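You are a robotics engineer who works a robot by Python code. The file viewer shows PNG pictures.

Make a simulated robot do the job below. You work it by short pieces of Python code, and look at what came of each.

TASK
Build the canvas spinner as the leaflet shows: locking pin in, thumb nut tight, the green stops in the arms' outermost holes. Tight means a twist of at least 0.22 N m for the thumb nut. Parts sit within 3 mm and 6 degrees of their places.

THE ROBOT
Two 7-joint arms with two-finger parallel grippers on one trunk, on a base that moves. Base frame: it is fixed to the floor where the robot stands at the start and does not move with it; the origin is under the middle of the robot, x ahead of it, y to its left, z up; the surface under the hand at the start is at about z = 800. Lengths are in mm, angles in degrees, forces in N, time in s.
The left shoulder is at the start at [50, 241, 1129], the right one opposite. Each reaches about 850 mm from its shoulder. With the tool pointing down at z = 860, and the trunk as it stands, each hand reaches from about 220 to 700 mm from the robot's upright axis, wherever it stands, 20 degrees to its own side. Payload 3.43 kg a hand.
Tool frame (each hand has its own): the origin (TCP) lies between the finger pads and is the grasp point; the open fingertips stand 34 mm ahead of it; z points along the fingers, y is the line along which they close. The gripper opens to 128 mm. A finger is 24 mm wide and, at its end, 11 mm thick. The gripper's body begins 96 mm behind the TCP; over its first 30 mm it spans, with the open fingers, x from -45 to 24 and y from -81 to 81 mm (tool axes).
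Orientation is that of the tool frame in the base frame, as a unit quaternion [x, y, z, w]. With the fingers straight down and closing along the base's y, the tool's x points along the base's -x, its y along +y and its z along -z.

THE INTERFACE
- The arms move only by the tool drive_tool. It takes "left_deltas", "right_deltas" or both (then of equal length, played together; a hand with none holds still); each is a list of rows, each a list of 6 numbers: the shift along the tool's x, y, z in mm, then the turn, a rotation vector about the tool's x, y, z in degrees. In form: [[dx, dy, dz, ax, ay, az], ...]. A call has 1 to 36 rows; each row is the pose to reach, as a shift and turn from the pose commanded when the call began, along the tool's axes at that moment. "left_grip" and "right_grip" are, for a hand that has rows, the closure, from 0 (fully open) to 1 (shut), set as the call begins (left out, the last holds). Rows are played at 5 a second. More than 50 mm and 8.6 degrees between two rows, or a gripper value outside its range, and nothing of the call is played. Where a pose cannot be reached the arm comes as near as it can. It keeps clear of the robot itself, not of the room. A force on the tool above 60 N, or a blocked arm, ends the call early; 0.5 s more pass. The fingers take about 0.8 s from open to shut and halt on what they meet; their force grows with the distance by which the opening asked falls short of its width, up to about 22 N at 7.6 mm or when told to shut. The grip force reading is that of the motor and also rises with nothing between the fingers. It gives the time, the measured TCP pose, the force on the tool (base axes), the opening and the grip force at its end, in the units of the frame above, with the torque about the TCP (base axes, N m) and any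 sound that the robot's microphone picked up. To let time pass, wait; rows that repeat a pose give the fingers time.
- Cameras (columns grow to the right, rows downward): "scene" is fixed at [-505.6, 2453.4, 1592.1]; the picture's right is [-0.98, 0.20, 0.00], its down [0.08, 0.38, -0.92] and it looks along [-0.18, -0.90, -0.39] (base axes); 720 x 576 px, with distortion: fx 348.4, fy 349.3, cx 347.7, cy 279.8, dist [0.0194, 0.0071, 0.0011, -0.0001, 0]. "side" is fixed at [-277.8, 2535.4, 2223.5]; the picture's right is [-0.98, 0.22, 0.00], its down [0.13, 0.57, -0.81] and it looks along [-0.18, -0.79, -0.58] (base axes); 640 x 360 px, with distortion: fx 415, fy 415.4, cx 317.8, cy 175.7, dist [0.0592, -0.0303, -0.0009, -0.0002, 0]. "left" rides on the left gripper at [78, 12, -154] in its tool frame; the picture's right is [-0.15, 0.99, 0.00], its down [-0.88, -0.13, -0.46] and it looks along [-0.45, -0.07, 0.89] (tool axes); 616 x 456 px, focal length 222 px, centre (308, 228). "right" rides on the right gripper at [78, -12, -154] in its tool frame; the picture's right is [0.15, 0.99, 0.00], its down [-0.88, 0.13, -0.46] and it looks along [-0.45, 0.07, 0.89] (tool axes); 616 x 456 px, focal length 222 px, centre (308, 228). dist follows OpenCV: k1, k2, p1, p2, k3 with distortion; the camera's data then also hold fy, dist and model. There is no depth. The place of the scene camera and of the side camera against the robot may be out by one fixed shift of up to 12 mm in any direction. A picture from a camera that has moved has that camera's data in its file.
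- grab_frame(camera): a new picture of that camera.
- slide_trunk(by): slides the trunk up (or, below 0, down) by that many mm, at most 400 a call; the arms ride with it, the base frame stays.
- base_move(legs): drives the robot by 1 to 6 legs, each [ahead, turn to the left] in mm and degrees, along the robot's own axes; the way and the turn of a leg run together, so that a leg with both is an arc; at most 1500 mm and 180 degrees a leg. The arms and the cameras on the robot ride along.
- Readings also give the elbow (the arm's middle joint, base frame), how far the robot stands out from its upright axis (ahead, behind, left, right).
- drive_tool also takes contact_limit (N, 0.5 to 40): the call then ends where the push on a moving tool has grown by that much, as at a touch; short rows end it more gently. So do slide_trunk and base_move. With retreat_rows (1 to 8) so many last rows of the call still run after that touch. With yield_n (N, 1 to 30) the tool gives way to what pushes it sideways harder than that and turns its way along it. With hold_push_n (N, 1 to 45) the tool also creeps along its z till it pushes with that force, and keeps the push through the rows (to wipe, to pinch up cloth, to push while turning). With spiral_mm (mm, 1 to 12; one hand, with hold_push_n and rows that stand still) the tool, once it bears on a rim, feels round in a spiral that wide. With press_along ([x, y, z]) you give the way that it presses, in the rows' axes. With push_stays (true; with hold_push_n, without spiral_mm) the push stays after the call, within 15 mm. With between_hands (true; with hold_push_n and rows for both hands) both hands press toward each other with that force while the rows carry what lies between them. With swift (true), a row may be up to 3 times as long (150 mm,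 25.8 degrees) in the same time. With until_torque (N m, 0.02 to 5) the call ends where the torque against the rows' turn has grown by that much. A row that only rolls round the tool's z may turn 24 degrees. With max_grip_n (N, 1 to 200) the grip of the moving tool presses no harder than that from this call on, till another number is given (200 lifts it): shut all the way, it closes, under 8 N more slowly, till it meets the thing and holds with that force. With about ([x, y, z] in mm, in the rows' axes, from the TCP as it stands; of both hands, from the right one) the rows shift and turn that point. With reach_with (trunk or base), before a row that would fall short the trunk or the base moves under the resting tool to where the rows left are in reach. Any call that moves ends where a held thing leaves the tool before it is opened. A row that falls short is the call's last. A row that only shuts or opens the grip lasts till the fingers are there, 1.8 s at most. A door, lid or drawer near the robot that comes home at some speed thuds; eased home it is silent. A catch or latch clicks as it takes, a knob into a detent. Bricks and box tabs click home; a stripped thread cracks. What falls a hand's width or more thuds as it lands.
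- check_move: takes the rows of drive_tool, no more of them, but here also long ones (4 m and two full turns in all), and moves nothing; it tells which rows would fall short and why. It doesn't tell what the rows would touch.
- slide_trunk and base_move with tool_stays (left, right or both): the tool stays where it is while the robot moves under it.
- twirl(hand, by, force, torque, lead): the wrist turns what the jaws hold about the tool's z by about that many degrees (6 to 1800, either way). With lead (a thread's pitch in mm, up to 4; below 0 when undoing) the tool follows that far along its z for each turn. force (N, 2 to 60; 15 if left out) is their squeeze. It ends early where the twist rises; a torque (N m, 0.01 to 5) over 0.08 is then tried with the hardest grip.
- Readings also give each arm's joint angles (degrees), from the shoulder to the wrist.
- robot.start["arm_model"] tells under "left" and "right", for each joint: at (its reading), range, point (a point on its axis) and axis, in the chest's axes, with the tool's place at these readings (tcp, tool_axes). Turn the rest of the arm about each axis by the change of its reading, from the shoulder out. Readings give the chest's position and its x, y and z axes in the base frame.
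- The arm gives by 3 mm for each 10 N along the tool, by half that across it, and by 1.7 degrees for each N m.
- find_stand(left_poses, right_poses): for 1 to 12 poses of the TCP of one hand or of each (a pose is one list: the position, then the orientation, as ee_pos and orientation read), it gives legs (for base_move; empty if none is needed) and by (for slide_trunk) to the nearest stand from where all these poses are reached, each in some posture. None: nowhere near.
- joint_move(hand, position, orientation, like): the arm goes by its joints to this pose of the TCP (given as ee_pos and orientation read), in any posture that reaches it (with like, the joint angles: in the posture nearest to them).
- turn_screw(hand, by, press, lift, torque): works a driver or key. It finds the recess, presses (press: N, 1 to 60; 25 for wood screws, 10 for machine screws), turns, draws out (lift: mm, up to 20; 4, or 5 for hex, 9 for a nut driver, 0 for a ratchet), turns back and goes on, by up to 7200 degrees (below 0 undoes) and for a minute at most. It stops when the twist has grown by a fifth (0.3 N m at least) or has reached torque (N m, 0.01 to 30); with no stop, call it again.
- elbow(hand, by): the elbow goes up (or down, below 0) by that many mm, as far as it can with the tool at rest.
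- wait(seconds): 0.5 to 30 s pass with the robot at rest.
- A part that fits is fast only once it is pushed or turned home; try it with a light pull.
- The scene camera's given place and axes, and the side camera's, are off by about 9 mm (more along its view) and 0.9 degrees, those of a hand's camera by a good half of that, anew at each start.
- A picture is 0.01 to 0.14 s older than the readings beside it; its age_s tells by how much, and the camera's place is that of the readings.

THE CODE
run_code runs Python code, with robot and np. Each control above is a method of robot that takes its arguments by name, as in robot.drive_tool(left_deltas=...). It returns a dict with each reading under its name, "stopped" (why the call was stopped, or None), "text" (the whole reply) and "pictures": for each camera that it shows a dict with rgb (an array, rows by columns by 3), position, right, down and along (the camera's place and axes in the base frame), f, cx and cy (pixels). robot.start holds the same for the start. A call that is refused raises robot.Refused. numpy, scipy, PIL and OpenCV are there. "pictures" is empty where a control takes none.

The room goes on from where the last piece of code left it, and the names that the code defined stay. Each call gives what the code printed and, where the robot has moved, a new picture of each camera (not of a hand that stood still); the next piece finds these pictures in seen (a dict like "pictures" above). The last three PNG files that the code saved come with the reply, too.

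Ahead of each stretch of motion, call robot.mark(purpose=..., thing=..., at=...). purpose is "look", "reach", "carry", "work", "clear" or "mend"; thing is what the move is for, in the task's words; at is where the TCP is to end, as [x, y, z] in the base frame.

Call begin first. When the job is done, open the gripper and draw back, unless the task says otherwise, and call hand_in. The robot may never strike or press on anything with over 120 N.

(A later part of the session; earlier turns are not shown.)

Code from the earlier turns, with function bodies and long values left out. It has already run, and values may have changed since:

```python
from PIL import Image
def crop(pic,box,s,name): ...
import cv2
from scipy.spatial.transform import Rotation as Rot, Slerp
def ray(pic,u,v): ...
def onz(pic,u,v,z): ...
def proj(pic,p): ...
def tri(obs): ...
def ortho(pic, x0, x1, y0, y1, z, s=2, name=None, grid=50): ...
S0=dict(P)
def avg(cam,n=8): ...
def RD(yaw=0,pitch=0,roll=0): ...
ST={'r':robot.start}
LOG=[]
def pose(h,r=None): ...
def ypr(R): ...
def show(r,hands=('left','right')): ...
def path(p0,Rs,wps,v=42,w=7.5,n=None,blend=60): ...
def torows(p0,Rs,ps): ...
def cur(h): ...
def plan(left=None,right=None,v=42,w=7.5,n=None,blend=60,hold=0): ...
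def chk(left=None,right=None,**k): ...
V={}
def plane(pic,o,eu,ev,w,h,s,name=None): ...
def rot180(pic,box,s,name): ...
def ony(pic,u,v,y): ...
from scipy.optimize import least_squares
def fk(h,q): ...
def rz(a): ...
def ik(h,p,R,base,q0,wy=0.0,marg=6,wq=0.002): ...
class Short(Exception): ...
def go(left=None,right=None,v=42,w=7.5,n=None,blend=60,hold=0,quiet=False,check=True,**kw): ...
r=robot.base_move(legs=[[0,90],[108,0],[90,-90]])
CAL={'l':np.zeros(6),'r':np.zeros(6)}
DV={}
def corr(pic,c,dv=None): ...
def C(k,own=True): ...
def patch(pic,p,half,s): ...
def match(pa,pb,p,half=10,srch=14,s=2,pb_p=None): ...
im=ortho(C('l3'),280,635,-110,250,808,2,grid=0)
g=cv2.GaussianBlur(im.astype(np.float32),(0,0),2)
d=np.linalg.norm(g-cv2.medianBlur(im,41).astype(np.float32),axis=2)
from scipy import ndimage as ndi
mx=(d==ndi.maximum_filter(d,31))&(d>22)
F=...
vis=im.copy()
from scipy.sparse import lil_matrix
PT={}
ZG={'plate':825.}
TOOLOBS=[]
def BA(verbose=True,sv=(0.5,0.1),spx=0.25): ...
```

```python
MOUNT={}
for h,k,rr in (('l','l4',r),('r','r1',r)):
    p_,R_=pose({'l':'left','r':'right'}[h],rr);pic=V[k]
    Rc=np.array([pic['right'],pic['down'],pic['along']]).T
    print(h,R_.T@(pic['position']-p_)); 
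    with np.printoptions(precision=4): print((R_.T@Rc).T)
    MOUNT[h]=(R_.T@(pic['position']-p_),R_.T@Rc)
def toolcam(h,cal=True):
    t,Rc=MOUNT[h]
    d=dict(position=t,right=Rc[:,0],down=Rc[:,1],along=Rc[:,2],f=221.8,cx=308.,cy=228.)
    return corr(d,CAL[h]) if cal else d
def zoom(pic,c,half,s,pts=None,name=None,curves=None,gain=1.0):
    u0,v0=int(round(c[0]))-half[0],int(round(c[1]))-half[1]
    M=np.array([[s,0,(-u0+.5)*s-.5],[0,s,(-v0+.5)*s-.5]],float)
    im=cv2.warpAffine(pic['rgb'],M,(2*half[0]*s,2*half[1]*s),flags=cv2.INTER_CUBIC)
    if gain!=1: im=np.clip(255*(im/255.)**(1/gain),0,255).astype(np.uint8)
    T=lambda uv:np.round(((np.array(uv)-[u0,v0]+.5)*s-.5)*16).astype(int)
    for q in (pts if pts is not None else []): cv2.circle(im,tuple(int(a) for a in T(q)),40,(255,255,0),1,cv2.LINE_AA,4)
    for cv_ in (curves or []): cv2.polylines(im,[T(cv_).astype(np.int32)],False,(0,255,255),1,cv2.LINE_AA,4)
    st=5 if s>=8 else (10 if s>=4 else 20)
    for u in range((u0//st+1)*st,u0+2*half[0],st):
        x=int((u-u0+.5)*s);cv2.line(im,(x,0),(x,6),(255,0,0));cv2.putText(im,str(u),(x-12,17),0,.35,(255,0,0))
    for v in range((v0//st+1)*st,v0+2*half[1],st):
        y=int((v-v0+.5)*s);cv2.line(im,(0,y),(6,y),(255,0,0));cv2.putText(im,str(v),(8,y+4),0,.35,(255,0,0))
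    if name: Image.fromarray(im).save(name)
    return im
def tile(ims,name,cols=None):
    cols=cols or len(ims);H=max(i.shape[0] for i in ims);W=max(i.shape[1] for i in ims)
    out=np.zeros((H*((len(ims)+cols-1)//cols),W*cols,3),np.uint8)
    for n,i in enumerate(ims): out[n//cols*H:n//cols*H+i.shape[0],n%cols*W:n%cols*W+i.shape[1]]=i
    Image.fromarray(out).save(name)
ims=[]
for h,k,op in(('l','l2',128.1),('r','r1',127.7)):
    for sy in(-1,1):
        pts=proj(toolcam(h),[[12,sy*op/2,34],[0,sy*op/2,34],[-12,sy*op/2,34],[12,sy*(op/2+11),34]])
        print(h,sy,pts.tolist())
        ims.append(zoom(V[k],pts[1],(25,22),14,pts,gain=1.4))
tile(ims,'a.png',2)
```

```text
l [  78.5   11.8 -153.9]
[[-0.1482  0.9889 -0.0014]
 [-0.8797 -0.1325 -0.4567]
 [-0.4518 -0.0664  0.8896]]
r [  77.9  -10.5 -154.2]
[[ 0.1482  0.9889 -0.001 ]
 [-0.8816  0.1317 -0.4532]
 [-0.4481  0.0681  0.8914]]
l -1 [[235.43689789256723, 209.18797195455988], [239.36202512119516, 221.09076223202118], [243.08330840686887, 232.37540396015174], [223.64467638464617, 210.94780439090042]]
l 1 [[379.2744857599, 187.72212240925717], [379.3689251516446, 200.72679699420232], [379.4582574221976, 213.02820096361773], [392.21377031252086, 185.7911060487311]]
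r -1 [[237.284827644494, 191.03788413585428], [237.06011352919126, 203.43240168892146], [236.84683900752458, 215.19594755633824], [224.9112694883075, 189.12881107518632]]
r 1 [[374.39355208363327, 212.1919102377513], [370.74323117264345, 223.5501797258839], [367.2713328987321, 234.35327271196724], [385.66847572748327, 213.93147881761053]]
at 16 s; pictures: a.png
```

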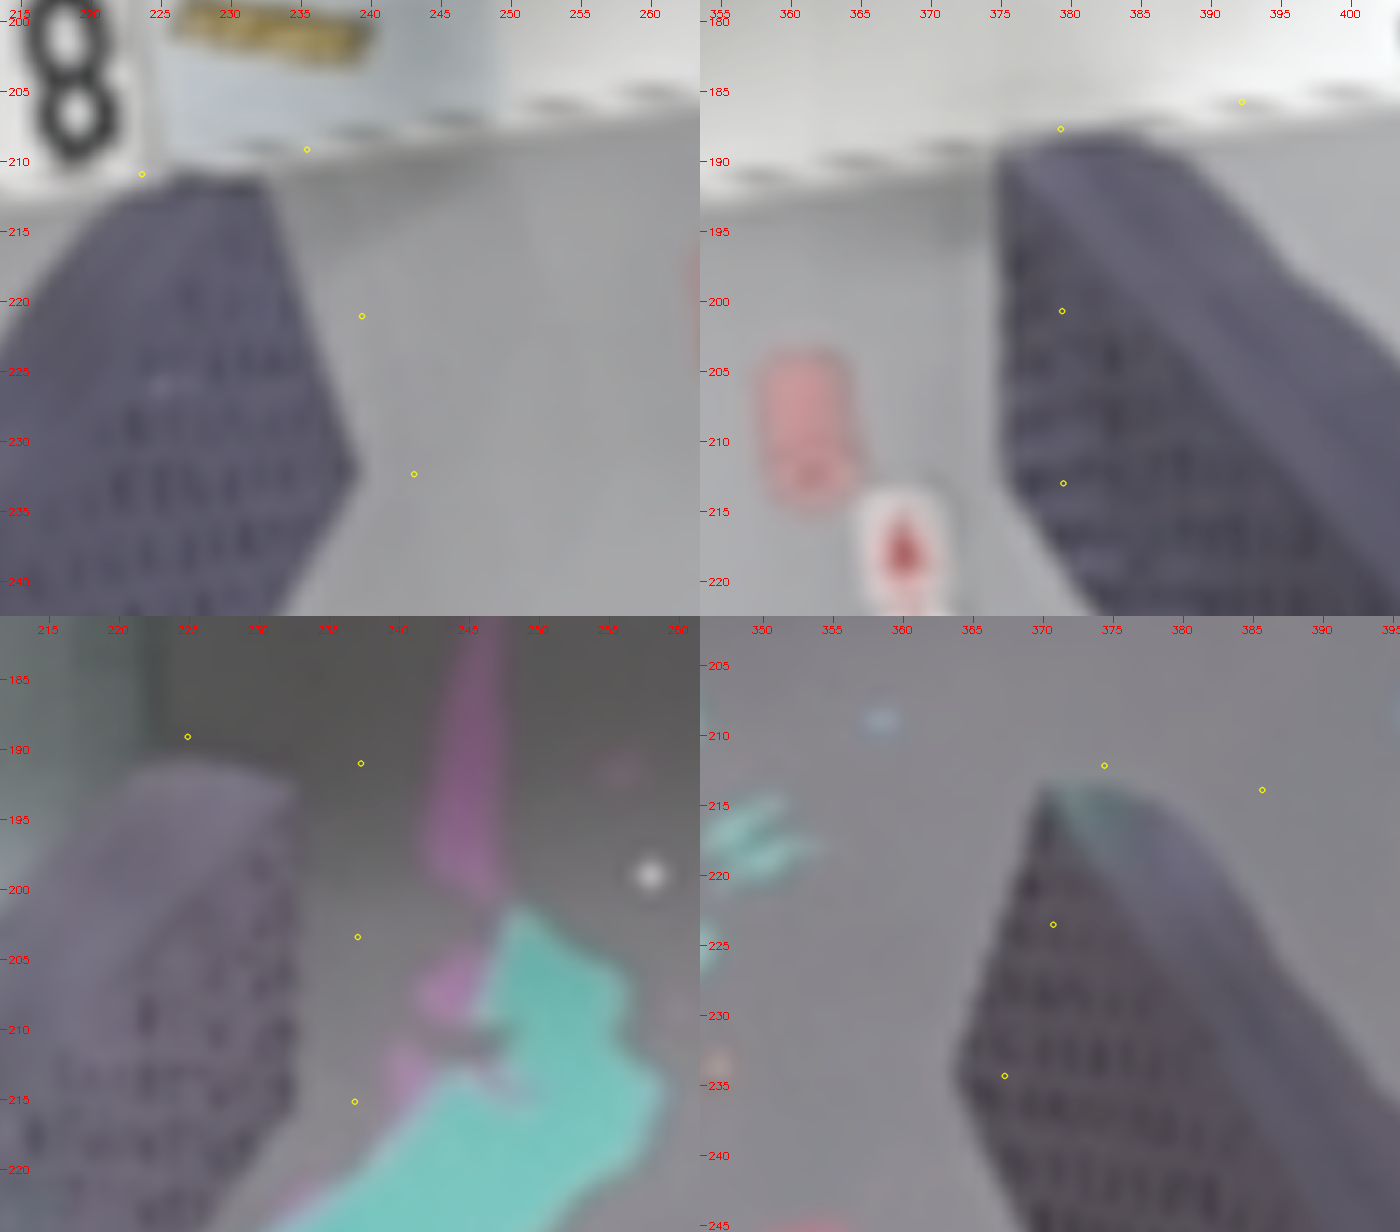

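```python
def mount(k,rr):
    p_,R_=pose({'l':'left','r':'right'}[k[0]],rr);pic=V[k]
    Rc=np.array([pic['right'],pic['down'],pic['along']]).T
    return R_.T@(pic['position']-p_),R_.T@Rc
RR={'l0':robot.start,'r0':robot.start,'l1':LOG[0],'l2':LOG[1],'l3':LOG[2],'l4':r,'r1':r}
with np.printoptions(precision=2):
    for k,rr in RR.items():
        t,Rm=mount(k,rr);print(k,t,np.degrees(Rot.from_matrix(Rm).as_euler('ZYX')))
    print(V['r0']['position'],S0['right']['position'],[x['right_ee_pos'] for x in LOG])
print({k:v for k,v in r.items() if k not in('text','pictures')})
```

```text
l0 [  76.85   12.9  -153.83] [ 98.52  -0.01 -27.16]
r0 [  77.9  -10.8 -154.5] [ 81.55   0.01 -26.99]
l1 [  77.78   10.43 -155.33] [ 98.41  -0.02 -26.88]
l2 [  75.53   10.33 -154.58] [ 98.31   0.05 -27.12]
l3 [  78.78   10.47 -155.16] [ 98.42   0.2  -27.12]
l4 [  78.5    11.82 -153.88] [ 98.52   0.08 -27.17]
r1 [  77.93  -10.49 -154.16] [ 81.47   0.06 -26.95]
[ 198.2 -139.9 1189.1] [ 198.2 -139.9 1189.1] [[276.0, -129.1, 1034.5], [276.1, -128.9, 1034.6], [276.1, -129.1, 1034.6]]
{'stopped': None, 'time': 15.8, 'left_ee_pos': [507.9, 396.1, 1040.7], 'left_orientation': [-0.004, 1.0, -0.001, 0.001], 'left_ft_force': [0.2, 0.0, 0.6], 'left_torque': [0.01, 0.0, -0.01], 'left_opening': 128.1, 'left_gripper_force': 0.0, 'left_joint angles': [111.0, 46.8, -90.7, 99.3, 106.6, -101.7, 54.2], 'left_elbow': [320.7, 618.2, 1209.6], 'right_ee_pos': [336.6, 38.2, 1035.2], 'right_orientation': [-0.002, 1.0, 0.0, 0.001], 'right_ft_force': [0.3, 0.3, 0.5], 'right_torque': [0.01, -0.03, -0.03], 'right_opening': 127.7, 'right_gripper_force': 0.1, 'right_joint angles': [89.4, 32.6, -55.9, 130.9, -66.8, 115.2, -76.6], 'right_elbow': [380.8, -224.0, 1136.5], 'trunk travel left (down, up)': [-299.0, 102.0], 'robot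 x, y, heading': [57.3, 167.3, 0.5], 'stands out': [496.0, 280.0, 516.0, 464.0], 'chest position': [59.1, 165.5, 1127.3], 'chest axes': [[1.0, 0.0055, 0.0002], [-0.0055, 1.0, -0.0001], [-0.0002, 0.0001, 1.0]]}
at 16 s; pictures: none, as the robot has not moved
```

```python
MOUNT={'l':(np.array([77.8,11.6,-154.3]),Rot.from_euler('ZYX',[98.48,0,-27.05],degrees=True).as_matrix()),
       'r':(np.array([77.8,-11.6,-154.3]),Rot.from_euler('ZYX',[81.52,0,-27.05],degrees=True).as_matrix())}
def tcp_of(pic,h):
    Rc=np.array([pic['right'],pic['down'],pic['along']]).T;u,_,vt=np.linalg.svd(Rc);Rc=u@vt
    t,Rm=MOUNT[h[0]];R=Rc@Rm.T
    return np.array(pic['position'])-R@t,R
TOOLOBS.clear()
for h,op,o in(('l',128.,[(232.6,211.0),(239.4,232.4),(374.6,189.0),(375.2,213.0)]),('r',128.,[(232.6,192.6),(232.8,216.0),(369.7,213.5),(363.5,233.6)])):
    for (sx,sy),u in zip([(1,-1),(-1,-1),(1,1),(-1,1)],o):
        t,Rm=MOUNT[h];TOOLOBS.append((h,Rm.T@(np.array([11.1*sx,sy*op/2,34])-t),np.array(u),1/0.5))
BA()
for h,pc,u,w_ in TOOLOBS:
    c=CAL[h];q=Rot.from_rotvec(np.radians(c[3:])).as_matrix().T@(pc-c[:3]);print(h,np.array([308+221.8*q[0]/q[2],228+221.8*q[1]/q[2]])-u)
ortho(C('r1'),230,640,-460,150,820,2.4,'a.png',grid=20);
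ortho(C('l4'),260,720,180,620,820,2.6,'b.png',grid=20);
ortho(C('l1'),440,720,-460,320,820,2,'c.png',grid=20);
```

```text
L [ 3.24 -1.3   1.63 -0.12  0.07  0.53] sd [0.37 0.4  0.56 0.09 0.08 0.08]
R [ 6.62 -2.46 -6.53  0.06  0.02 -0.57] sd [0.54 0.54 0.57 0.13 0.12 0.09]
{'plate': np.float64(827.6)} [0.86]
  l0 42 med res 0.09 [-0.07 -0.19 -0.43  0.01  0.02  0.01]
  l1 10 med res 0.10 [ 0.13 -0.42  0.    0.09 -0.02  0.04]
  l3 46 med res 0.08 [ 0.38  0.1   0.36 -0.04  0.05 -0.  ]
  l4 38 med res 0.08 [-0.3   0.29  0.07 -0.05 -0.04 -0.04]
  r0 25 med res 0.10 [-0.02  0.12  0.03 -0.03  0.   -0.04]
  r1 39 med res 0.08 [-0.15  0.02 -0.2   0.   -0.06 -0.05]
l [-0.2 -0. ]
l [ 0.2 -0.1]
l [0.1 0.5]
l [-0.  -0.2]
r [0.2 0.3]
r [-0.1 -0.9]
r [0.2 0. ]
r [0.  0.3]
at 16 s; pictures: a.png, b.png, c.png
```

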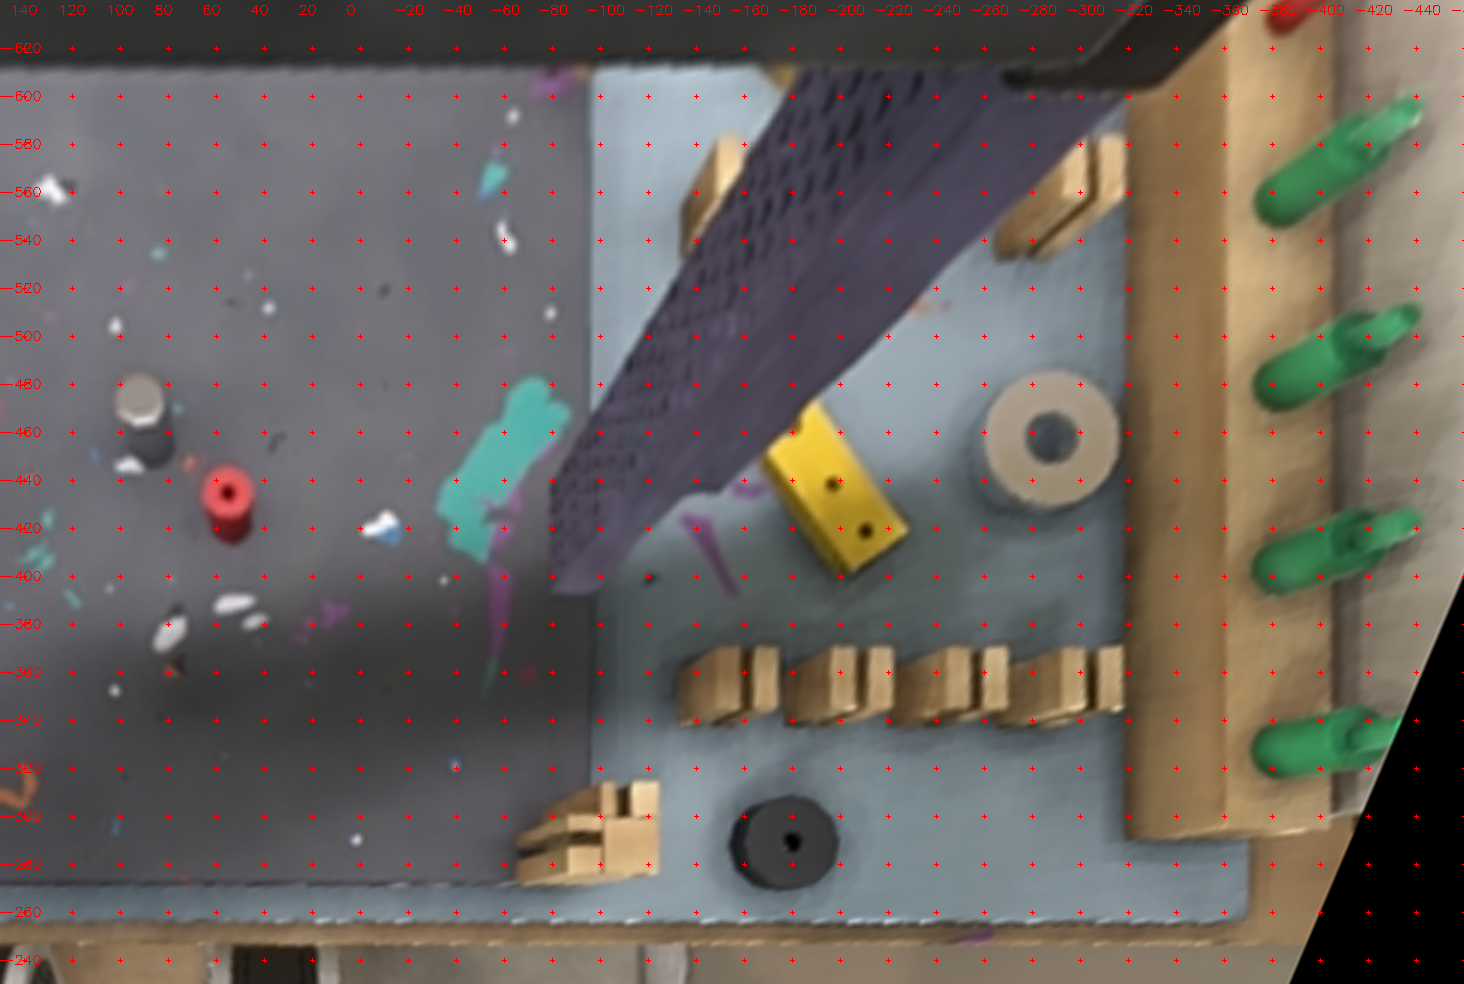

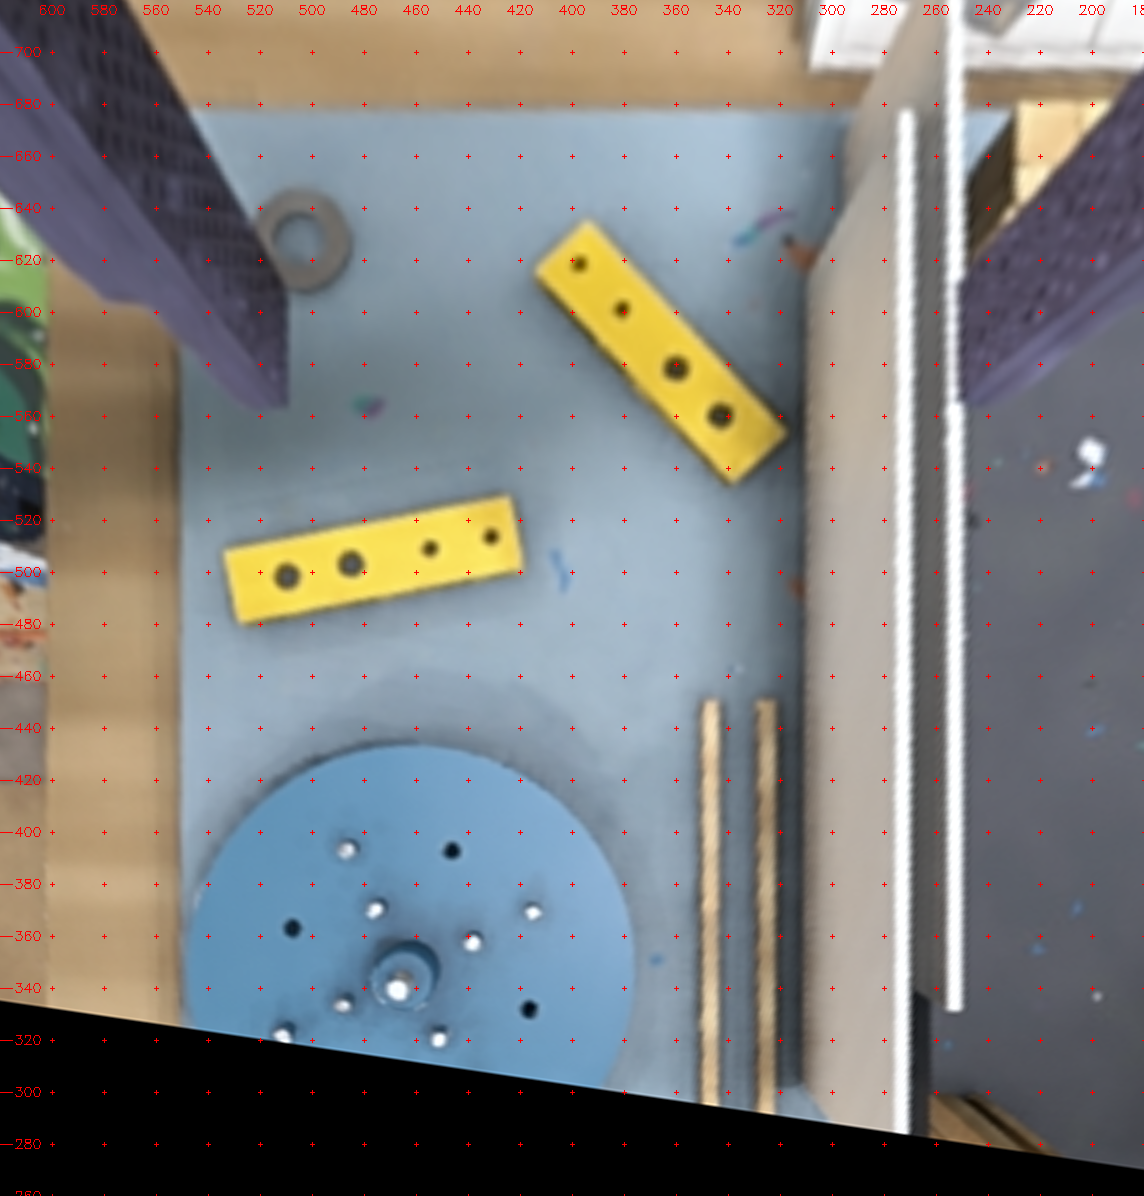

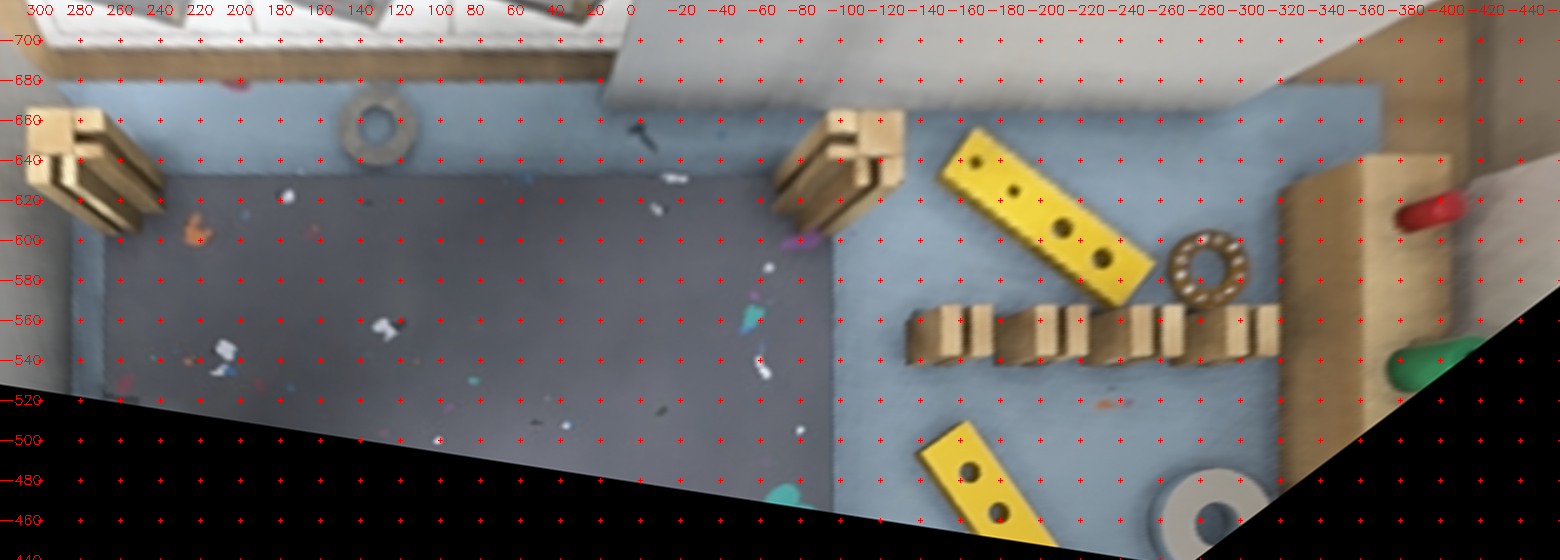

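```python
def samp(img,uv):
    uv=np.asarray(uv,np.float32)
    return np.stack([ndi.map_coordinates(img[...,c].astype(float),[uv[...,1],uv[...,0]],order=3,mode='nearest') for c in range(3)],-1)
def circ(p,rad,a=None):
    a=np.radians(np.arange(0,361,6) if a is None else np.asarray(a,float))
    return np.stack([p[0]+rad*np.cos(a),p[1]+rad*np.sin(a),np.full(len(a),p[2])],1)
def edges(pic,uv,nrm,rng=2.0,sign=None):
    t=np.arange(-rng-.5,rng+.51,.1)
    I=samp(pic['rgb'],uv[:,None,:]+t[None,:,None]*nrm[:,None,:])
    G=ndi.gaussian_filter1d(I,4,axis=1,order=1)*10
    g=np.linalg.norm(G,axis=2) if sign is None else np.maximum(G@np.array(sign,float),0)
    g=g[:,5:-5];t=t[5:-5]
    i=g.argmax(1);ok=(i>0)&(i<len(t)-1)
    return uv+t[i][:,None]*nrm,g.max(1)*ok
def fitcirc(obs,p,rad,fix=(),rng=2.0,it=4,thr=5,sign=None,verbose=True):
    """obs: list of (pic, angles or None)"""
    x=np.r_[np.array(p,float),rad];free=[i for i,n in enumerate('xyzr') if n not in fix]
    for _ in range(it):
        D=[]
        for pic,a in obs:
            a=np.arange(0,360,6) if a is None else np.asarray(a,float)
            uv=proj(pic,circ(x,x[3],a));tg=proj(pic,circ(x,x[3],a+1))-uv
            n=np.stack([tg[:,1],-tg[:,0]],1);n/=np.linalg.norm(n,axis=1,keepdims=True)
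            n*=np.sign(((uv-proj(pic,x[:3]))*n).sum(1))[:,None]
            e,g=edges(pic,uv,n,rng,sign);m=g>thr
            D.append((pic,a[m],e[m],n[m]))
        def f(y):
            z=x.copy();z[free]=y
            return np.concatenate([((proj(pic,circ(z,z[3],a))-e)*n).sum(1) for pic,a,e,n in D if len(a)])
        s=least_squares(f,x[free],loss='cauchy',f_scale=.3);x[free]=s.x;rng=max(1.2,rng*.7)
    if verbose:
        with np.printoptions(precision=2): print('circle',x,'n',len(s.fun),'med',round(float(np.median(abs(s.fun))),2))
    return x
def track(name,k0,p,views,grp=None,half=7,srch=8,thr=0.8,store=True):
    o={k0:proj(C(k0),p)[0]};p=np.array(p,float)
    for it in range(2):
        for k in views:
            if k==k0: continue
            m=match(C(k0),C(k),p,half,srch)
            if m and m[1]>thr: o[k]=proj(C(k),m[0])[0]
            else: o.pop(k,None)
        if len(o)<2: print(name,'no match');return None
        q,res=tri([(C(k),*o[k]) for k in o]); p=onz(C(k0),*o[k0],q[2])
    print(name,q,dict(zip(o,res)))
    if store: PT[name]=dict(p=q,grp=grp,obs=o)
    return q
ALL=['l0','l1','l3','l4','r0','r1']
ZG['mat']=820.
track('m1','l4',[564,478,820],ALL,'mat');track('m2','l4',[500,404,820],ALL,'mat');track('m3','r1',[399,-121,820],ALL,'mat')
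track('m4','r1',[420,-140,820],ALL,'mat');track('m5','l1',[654,0,820],ALL,'mat');track('m6','l1',[518,-233,820],ALL,'mat');track('m7','l4',[351,368,820],ALL,'mat')
sp0,_=tri([(C('r1'),*proj(C('r1'),[474,92,820])[0]),(C('l3'),215.0,186.5)]);so0,_=tri([(C('r1'),*proj(C('r1'),[435,55.5,820])[0]),(C('l3'),186.5,168.5)])
print(sp0,so0)
vs=['l0','l3','l4','r1']
SP=fitcirc([(C(k),None) for k in vs],sp0,9,rng=2.5);SO=fitcirc([(C(k),None) for k in vs],so0,10,rng=2.5)
tile([zoom(C(k),proj(C(k),(SP[:3]+SO[:3])/2)[0],(35,28),10,curves=[proj(C(k),circ(SP,SP[3])),proj(C(k),circ(SO,SO[3]))],gain=1.3) for k in vs],'a.png',2)
```

```text
m1 [567.6 479.9 810.1] {'l4': 0.1, 'l0': 0.5, 'l1': 0.3, 'l3': 0.3, 'r0': 0.1, 'r1': 0.2}
m2 [501.9 403.9 809.9] {'l4': 0.1, 'l0': 0.2, 'l3': 0.2}
m3 [ 403.4 -125.5  809.2] {'r1': 0.2, 'l3': 0.0, 'r0': 0.2}
m4 [ 426.1 -144.3  809.4] {'r1': 1.4, 'l3': 0.6, 'r0': 0.9}
m5 [658.8  -2.1 809. ] {'l1': 0.1, 'l0': 0.4, 'l4': 0.4}
m6 [ 519.4 -240.6  809.4] {'l1': 0.3, 'l3': 0.3, 'r0': 0.1}
m7 [348.8 366.9 809.9] {'l4': 0.1, 'l3': 0.1}
[451.1  86.3 857.6] [417.9  53.2 855.8]
circle [450.63  85.54 858.58   9.21] n 240 med 0.19
circle [418.45  53.04 853.7    9.34] n 240 med 0.1
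at 16 s; pictures: a.png
```

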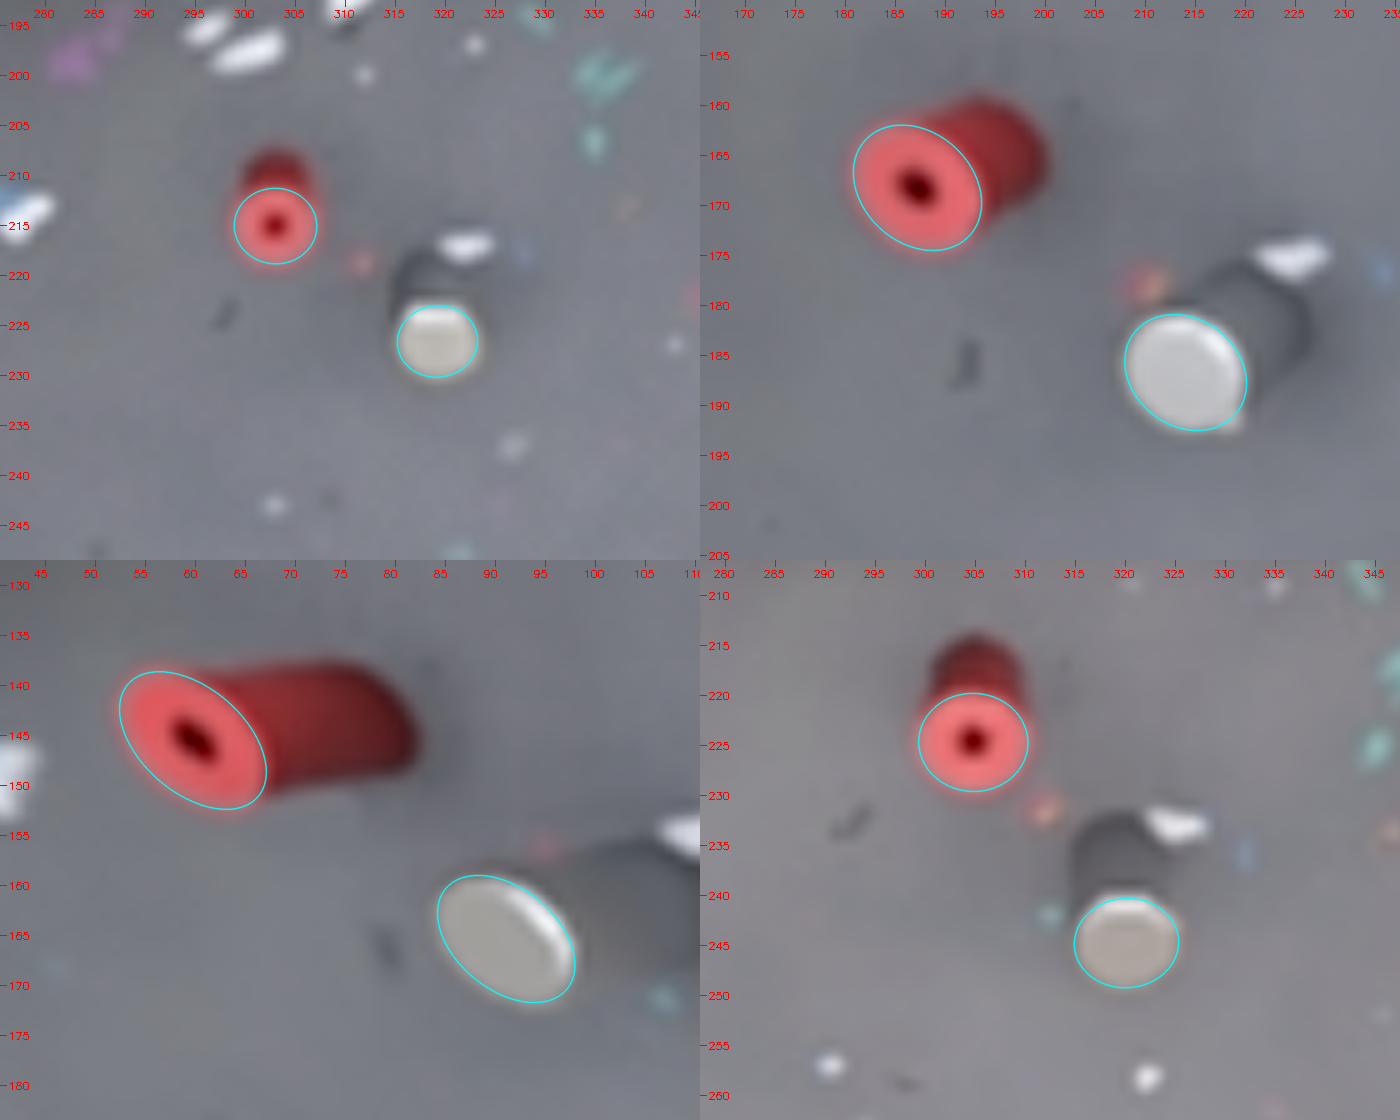

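```python
BA('short')
def c3(k,x,y,z0,z): return onz(C(k),*proj(C(k),[x,y,z0])[0],z)
def view(ks,cs,name,half=(30,25),s=10,gain=1.2,cols=None):
    return [zoom(C(k),proj(C(k),cs[0][:3])[0],half,s,curves=[proj(C(k),circ(c,c[3])) for c in cs],gain=gain) for k in ks]
ims=[]
ks=['l1','l3','l0'];WA=fitcirc([(C(k),None) for k in ks],c3('l1',657,131,820,813),20);WAi=fitcirc([(C(k),None) for k in ks],WA[:3],10.5);ims+=view(ks,[WA,WAi],None,(22,18))
ks=['l1','l4','r0'];WB=fitcirc([(C(k),None) for k in ks],c3('l4',628,505,820,813),20);WBi=fitcirc([(C(k),None) for k in ks],WB[:3],10.5);ims+=view(ks,[WB,WBi],None,(22,18))
ks=['l1'];BE=fitcirc([(C(k),None) for k in ks],c3('l1',585,-283,820,814),20,fix='z');ims+=view(['l1','l3'],[BE],None,(22,18))
tile(ims,'a.png',3)
ims=[]
ks=['r1','l3','l0'];BW=fitcirc([(C(k),None) for k in ks],c3('r1',457,-288,820,813),28);BWi=fitcirc([(C(k),None) for k in ks],BW[:3],10.5);ims+=view(ks,[BW,BWi],None,(25,22))
ks=['r1','r0','l0'];NU=fitcirc([(C(k),None) for k in ks],c3('r1',289,-180,820,826),18,rng=3);ims+=view(ks,[NU],None,(25,22),gain=2)
tile(ims,'b.png',3)
```

```text
L [ 3.32 -1.44  1.65 -0.15  0.05  0.51] sd [0.34 0.37 0.56 0.08 0.07 0.08]
R [ 6.75 -2.4  -6.61  0.07 -0.01 -0.57] sd [0.45 0.5  0.57 0.12 0.1  0.09]
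{'mat': np.float64(809.7), 'plate': np.float64(827.6)} [0.89 0.79]
circle [660.52 132.5  813.1   20.  ] n 176 med 0.29
circle [664.23 131.79 806.27   8.62] n 180 med 0.2
circle [631.41 506.32 811.68  21.06] n 174 med 0.25
circle [631.82 505.34 812.43   8.7 ] n 179 med 0.29
circle [ 586.71 -288.97  814.     20.62] n 57 med 0.27
circle [ 457.83 -289.28  819.27   28.11] n 178 med 0.1
circle [ 457.85 -289.01  819.53   10.92] n 180 med 0.1
circle [ 288.58 -178.66  822.3    19.74] n 171 med 0.2
at 16 s; pictures: a.png, b.png
```

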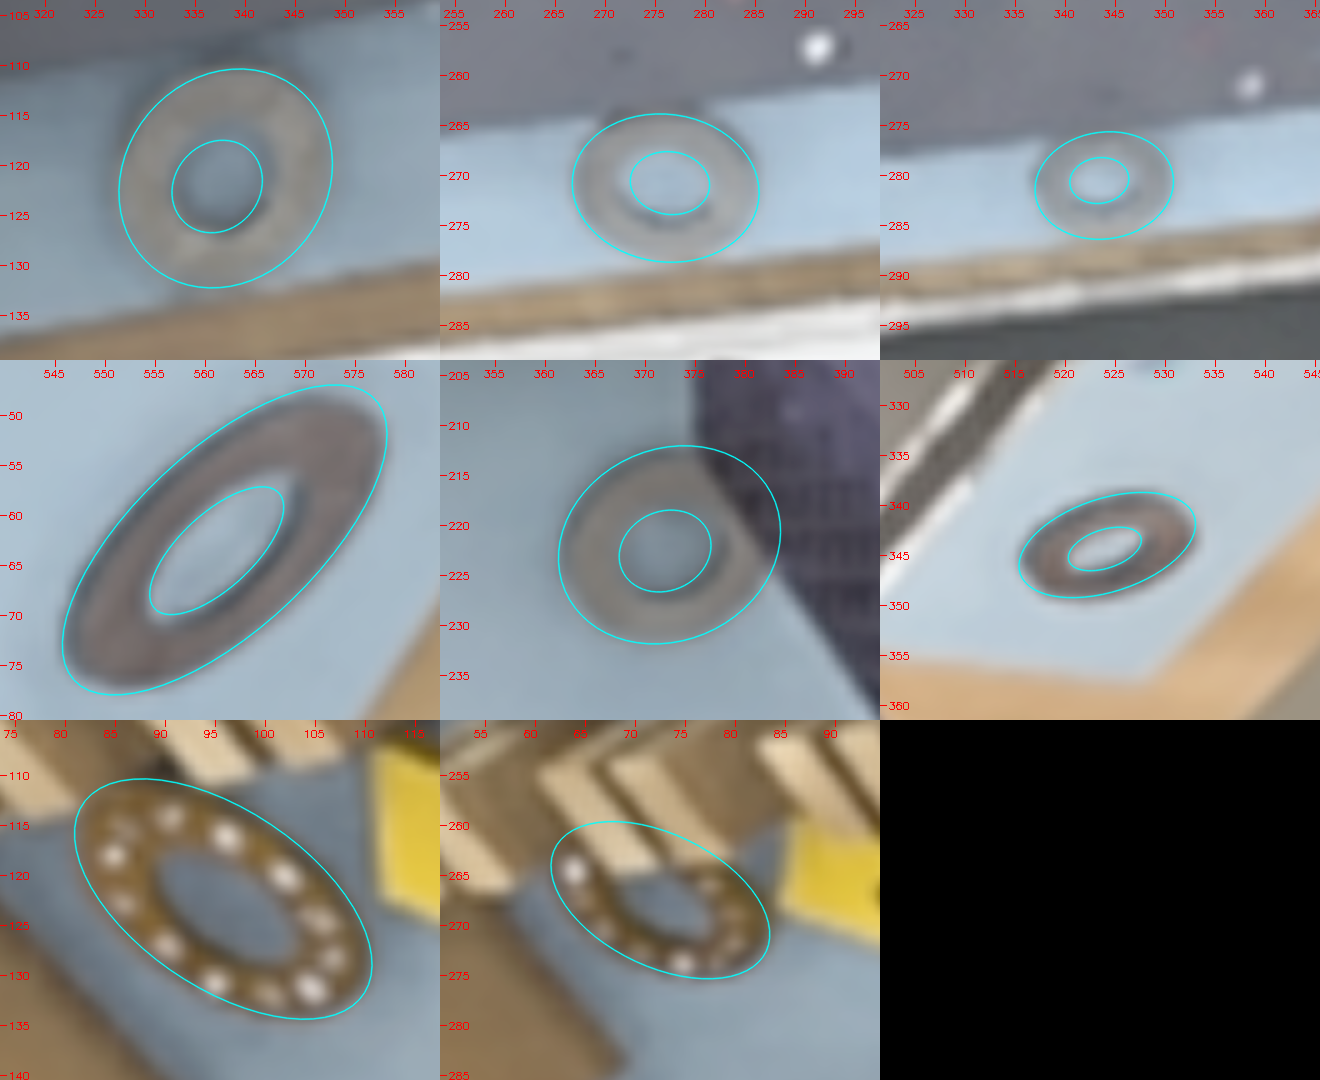

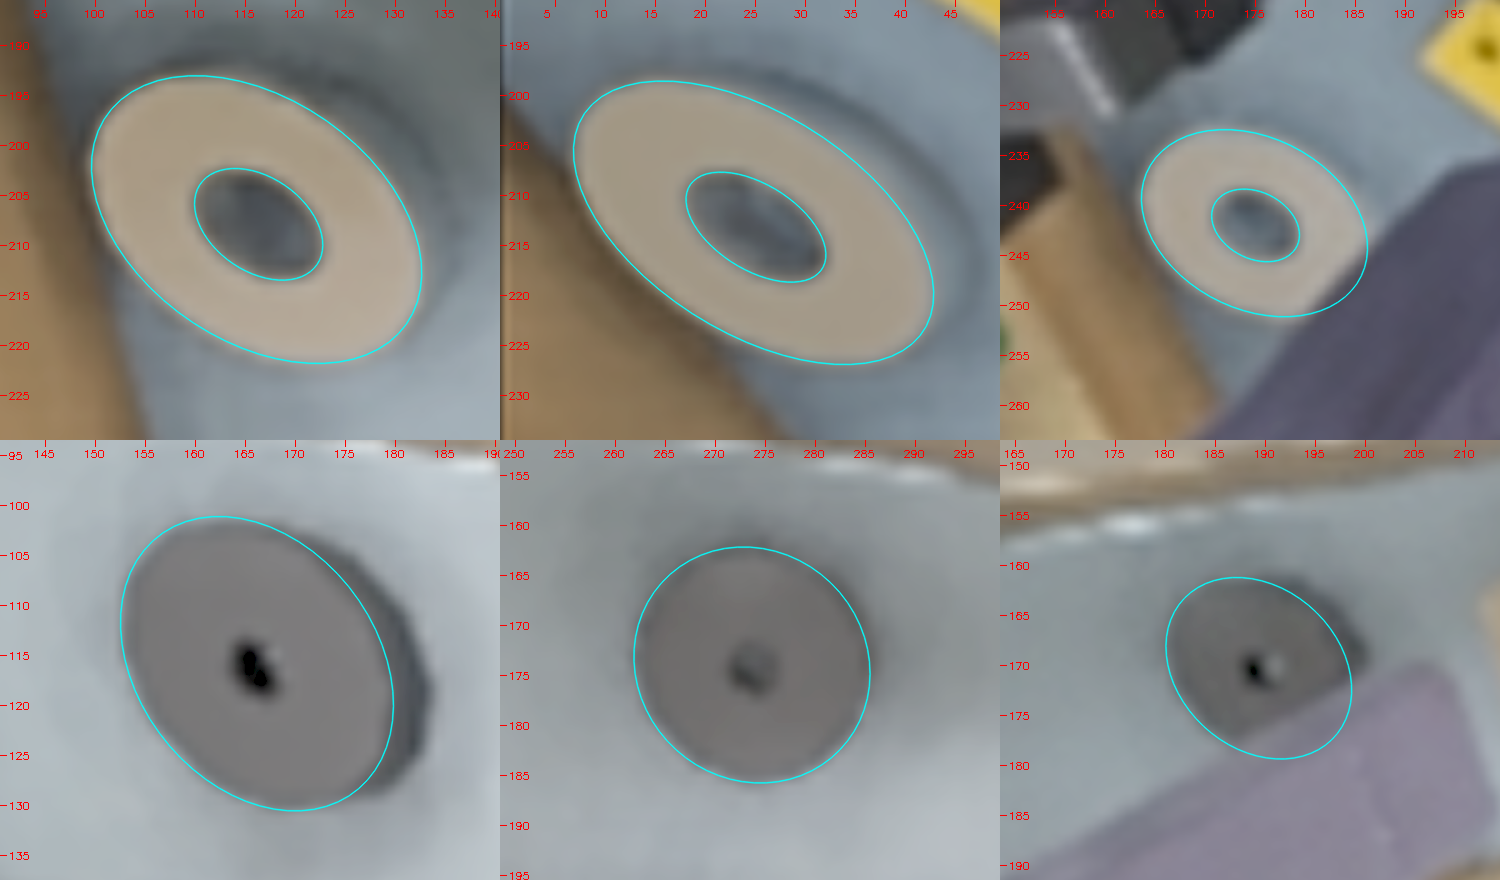

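```python
def tri2(*o): 
    p,e=tri([(C(k),u,v) for k,u,v in o]);return p.round(1),e
tile([zoom(V['l3'],(352,60),(40,60),6),zoom(V['l3'],(352,260),(40,60),6),zoom(V['l4'],(195,50),(40,50),6),zoom(V['l4'],(250,265),(40,50),6),zoom(V['r1'],(470,200),(45,50),6),zoom(V['l1'],(455,100),(40,50),6)],'a.png',3)
# rack post: vertical line from two views
def vplane(k,u,v):
    o,d=ray(C(k),u,v);return o[:2],d[:2]/np.linalg.norm(d[:2])
def isect(a,b):
    t=np.linalg.solve(np.array([a[1],-b[1]]).T,b[0]-a[0]);return a[0]+a[1]*t[0]
for k,u,v in(('l4',600,172),('l4',600,230),('l3',600,176),('l3',600,212),('r1',600,335),('r1',590,350)): 
    o,d=vplane(k,u,v);print(k,[ (o+d*(y-o[1])/d[1]).round() for y in(620,650,680)])
```

```text
l4 [array([500., 620.]), array([510., 650.]), array([520., 680.])]
l4 [array([541., 620.]), array([557., 650.]), array([573., 680.])]
l3 [array([502., 620.]), array([512., 650.]), array([523., 680.])]
l3 [array([547., 620.]), array([561., 650.]), array([575., 680.])]
r1 [array([522., 620.]), array([536., 650.]), array([549., 680.])]
r1 [array([556., 620.]), array([572., 650.]), array([587., 680.])]
at 16 s; pictures: a.png
```

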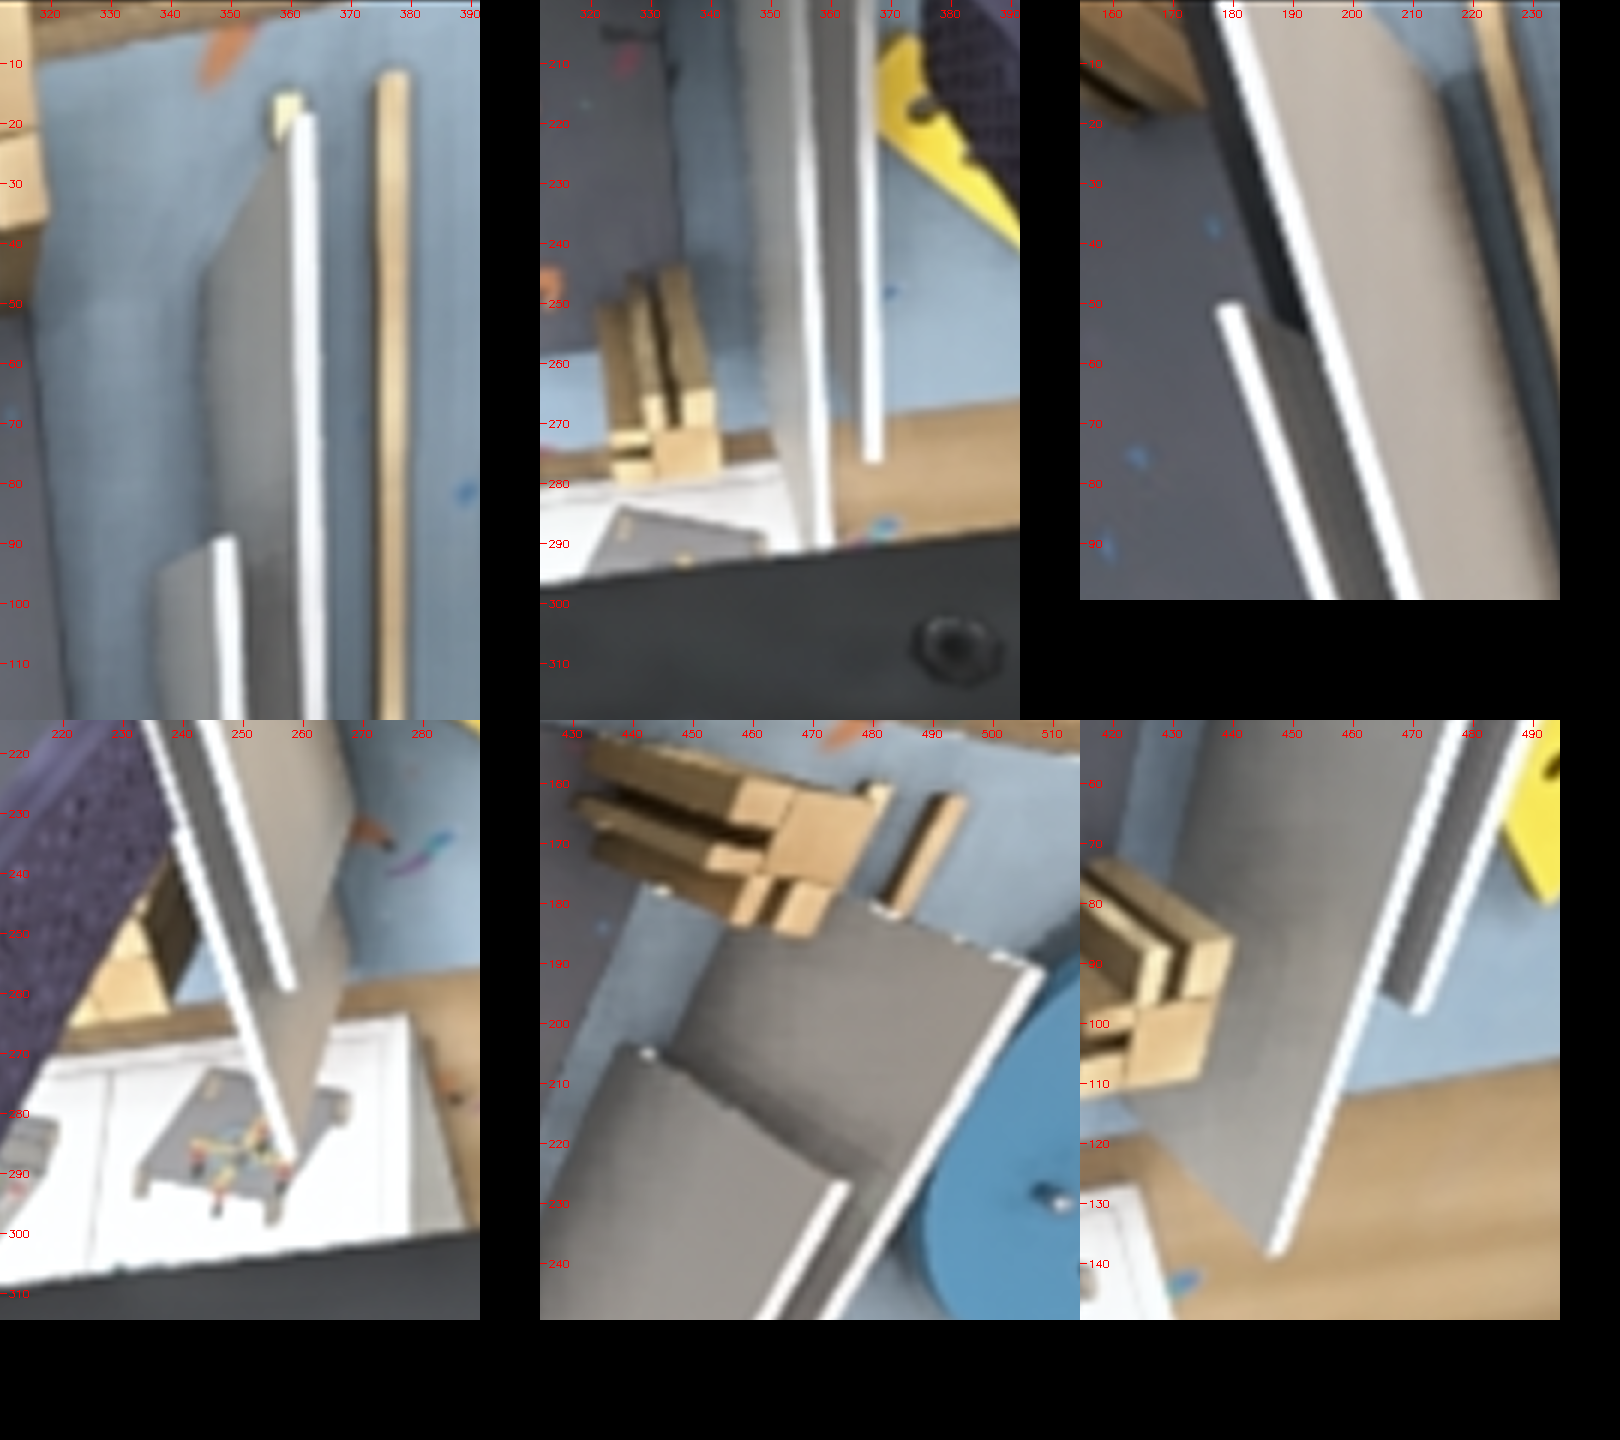

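```python
print('W1 near top',tri2(('l3',348.8,88.8),('l4',179.5,50.2),('r1',474.5,226.3)))
print('W1 far top',tri2(('l4',259.5,289.5),('l1',447.2,138.8)))
print('W2 near top',tri2(('l3',362,18),('r1',507,190.8)))
print('W2 far top',tri2(('l3',367.2,276.7),('l4',257.7,259.7),('l1',471,98.5)))
print('post far-left top outer corner',tri2(('l3',341.7,278.5),('l1',434.3,109.2),('l4',237.5,263.5)))
print('back wall',onz(C('l1'),102,196,920),onz(C('l1'),279,166,920),onz(C('l1'),279.5,138.5,810),onz(C('l1'),130,164,810))
print('right wall',tri2(('r1',46,302),('l1',29,176.5)), onz(C('r0'),110.5,172.5,920))
print('rack',isect(vplane('l4',435,143),vplane('l3',528,168)),isect(vplane('l4',600,172),vplane('l0',600,210)))
tile([zoom(V['l4'],(520,180),(96,90),4),zoom(V['l3'],(560,190),(56,90),4),zoom(V['l0'],(560,220),(56,90),4)],'a.png')
tile([zoom(V['r1'],(55,200),(55,120),5)],'b.png')
```

```text
W1 near top (array([354.4, 290.5, 908.1]), [0.1, 0.1, 0.1])
W1 far top (array([677. , 291.8, 908.1]), [1.6, 1.6])
W2 near top (array([298.1, 306.6, 908.4]), [0.2, 0.2])
W2 far top (array([618.2, 304.5, 909.9]), [0.5, 0.3, 0.3])
post far-left top outer corner (array([630.3, 264.4, 894.8]), [0.5, 0.5, 0.2])
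back wall [ 665.1 -286.4  920. ] [665.3  20.8 920. ] [673.9  17.2 810. ] [ 671.3 -295.4  810. ]
right wall (array([ 616.2, -375.9,  907.8]), [0.4, 0.4]) [ 292.8 -366.2  920. ]
rack [ 227.2 -133.1] [593.6 896.8]
at 16 s; pictures: b.png
```

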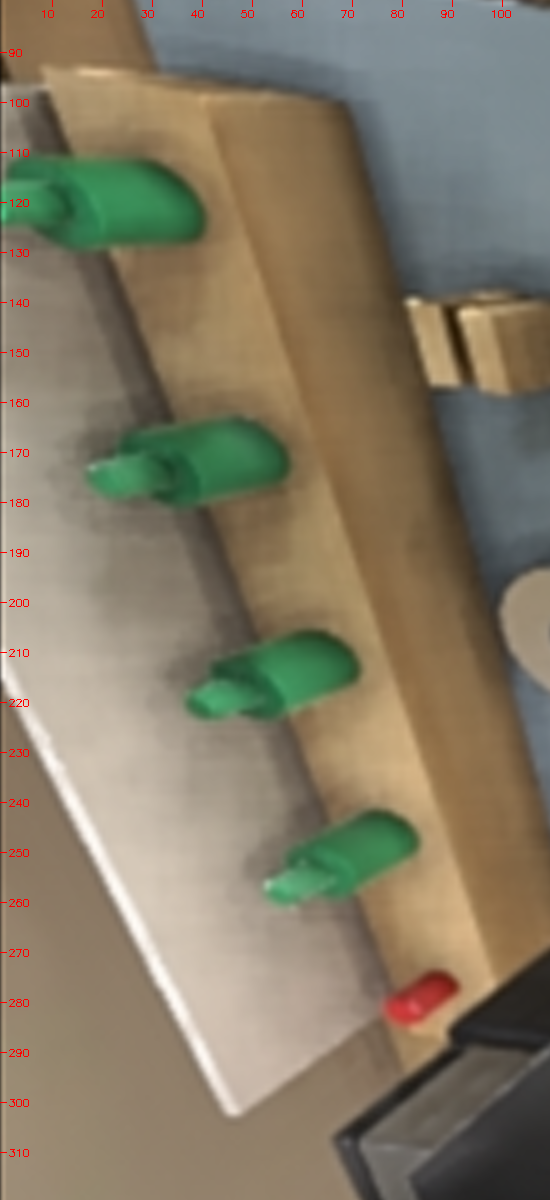

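```python
def now(h):
    return tcp_of(robot.grab_frame(camera=h)['pictures'][h],h)
_c={}
def cur(h):
    key=(h,len(LOG))
    if key not in _c: _c[key]=now(h)
    return _c[key]
def show(r,hands=('left','right')):
    print('t',r['time'],'stopped:',r['stopped'])
    for h in hands:
        p,R=now(h)
        with np.printoptions(precision=2): print(' ',h,p,'ypr',ypr(R),'(read',r[h+'_ee_pos'],') F',r[h+'_ft_force'],'T',r[h+'_torque'],'open',r[h+'_opening'],'gf',r[h+'_gripper_force'])
        print('     q',np.array(r[h+'_joint angles']).round(),'elbow',r[h+'_elbow'])
    for l in r['text'].split('\n'):
        k=l.split(':')[0]
        if not (k.startswith('left_') or k.startswith('right_') or k in('time','stands out','chest axes','trunk travel left (down, up)','robot x, y, heading','chest position') or 'joints allow' in k): print('   |',l)
    print('  chest',r.get('chest position'))
def did(r,hands=('left','right')):
    ST['r']=r;LOG.append(r);show(r,hands);return r
LOG.append(r)
def G(w): return float(np.clip(1-w/128,0,1))
def snap(h,name,n=6):
    V[name]=avg({'l':'left','r':'right'}[h[0]],n);return name
robot.mark(purpose='reach',thing='bearing washers',at=[660.5,132.5,878])
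r=go(right=[([610,118,965],RD(8)),([660.5,132.5,878],RD(8))],left=[([610,490,965],RD(0)),([631.5,506,878],RD(0))],right_grip=G(58),left_grip=G(58))
snap('r','r2');snap('l','l5')
```

```text
t 18.6 stopped: None
  left [632.57 504.45 877.32] ypr [ 0.3   0.08 -0.06] (read [631.3, 503.8, 876.3] ) F [0.3, -0.5, -0.1] T [-0.04, -0.02, 0.0] open 58.1 gf 0.0
     q [ 93.  43. -98.  66.  94. -85.  23.] elbow [350.7, 602.5, 1133.2]
  right [661.31 131.15 881.54] ypr [ 8.14 -0.01 -0.21] (read [661.7, 130.9, 881.7] ) F [0.9, 0.4, 0.9] T [-0.03, -0.02, -0.01] open 58.4 gf 0.1
     q [  89.   -1.  -89.   40.  -92.   90. -148.] elbow [422.6, -46.6, 1118.2]
  chest [59.7, 165.6, 1125.5]
at 19 s; pictures: scene, right, left, side
```

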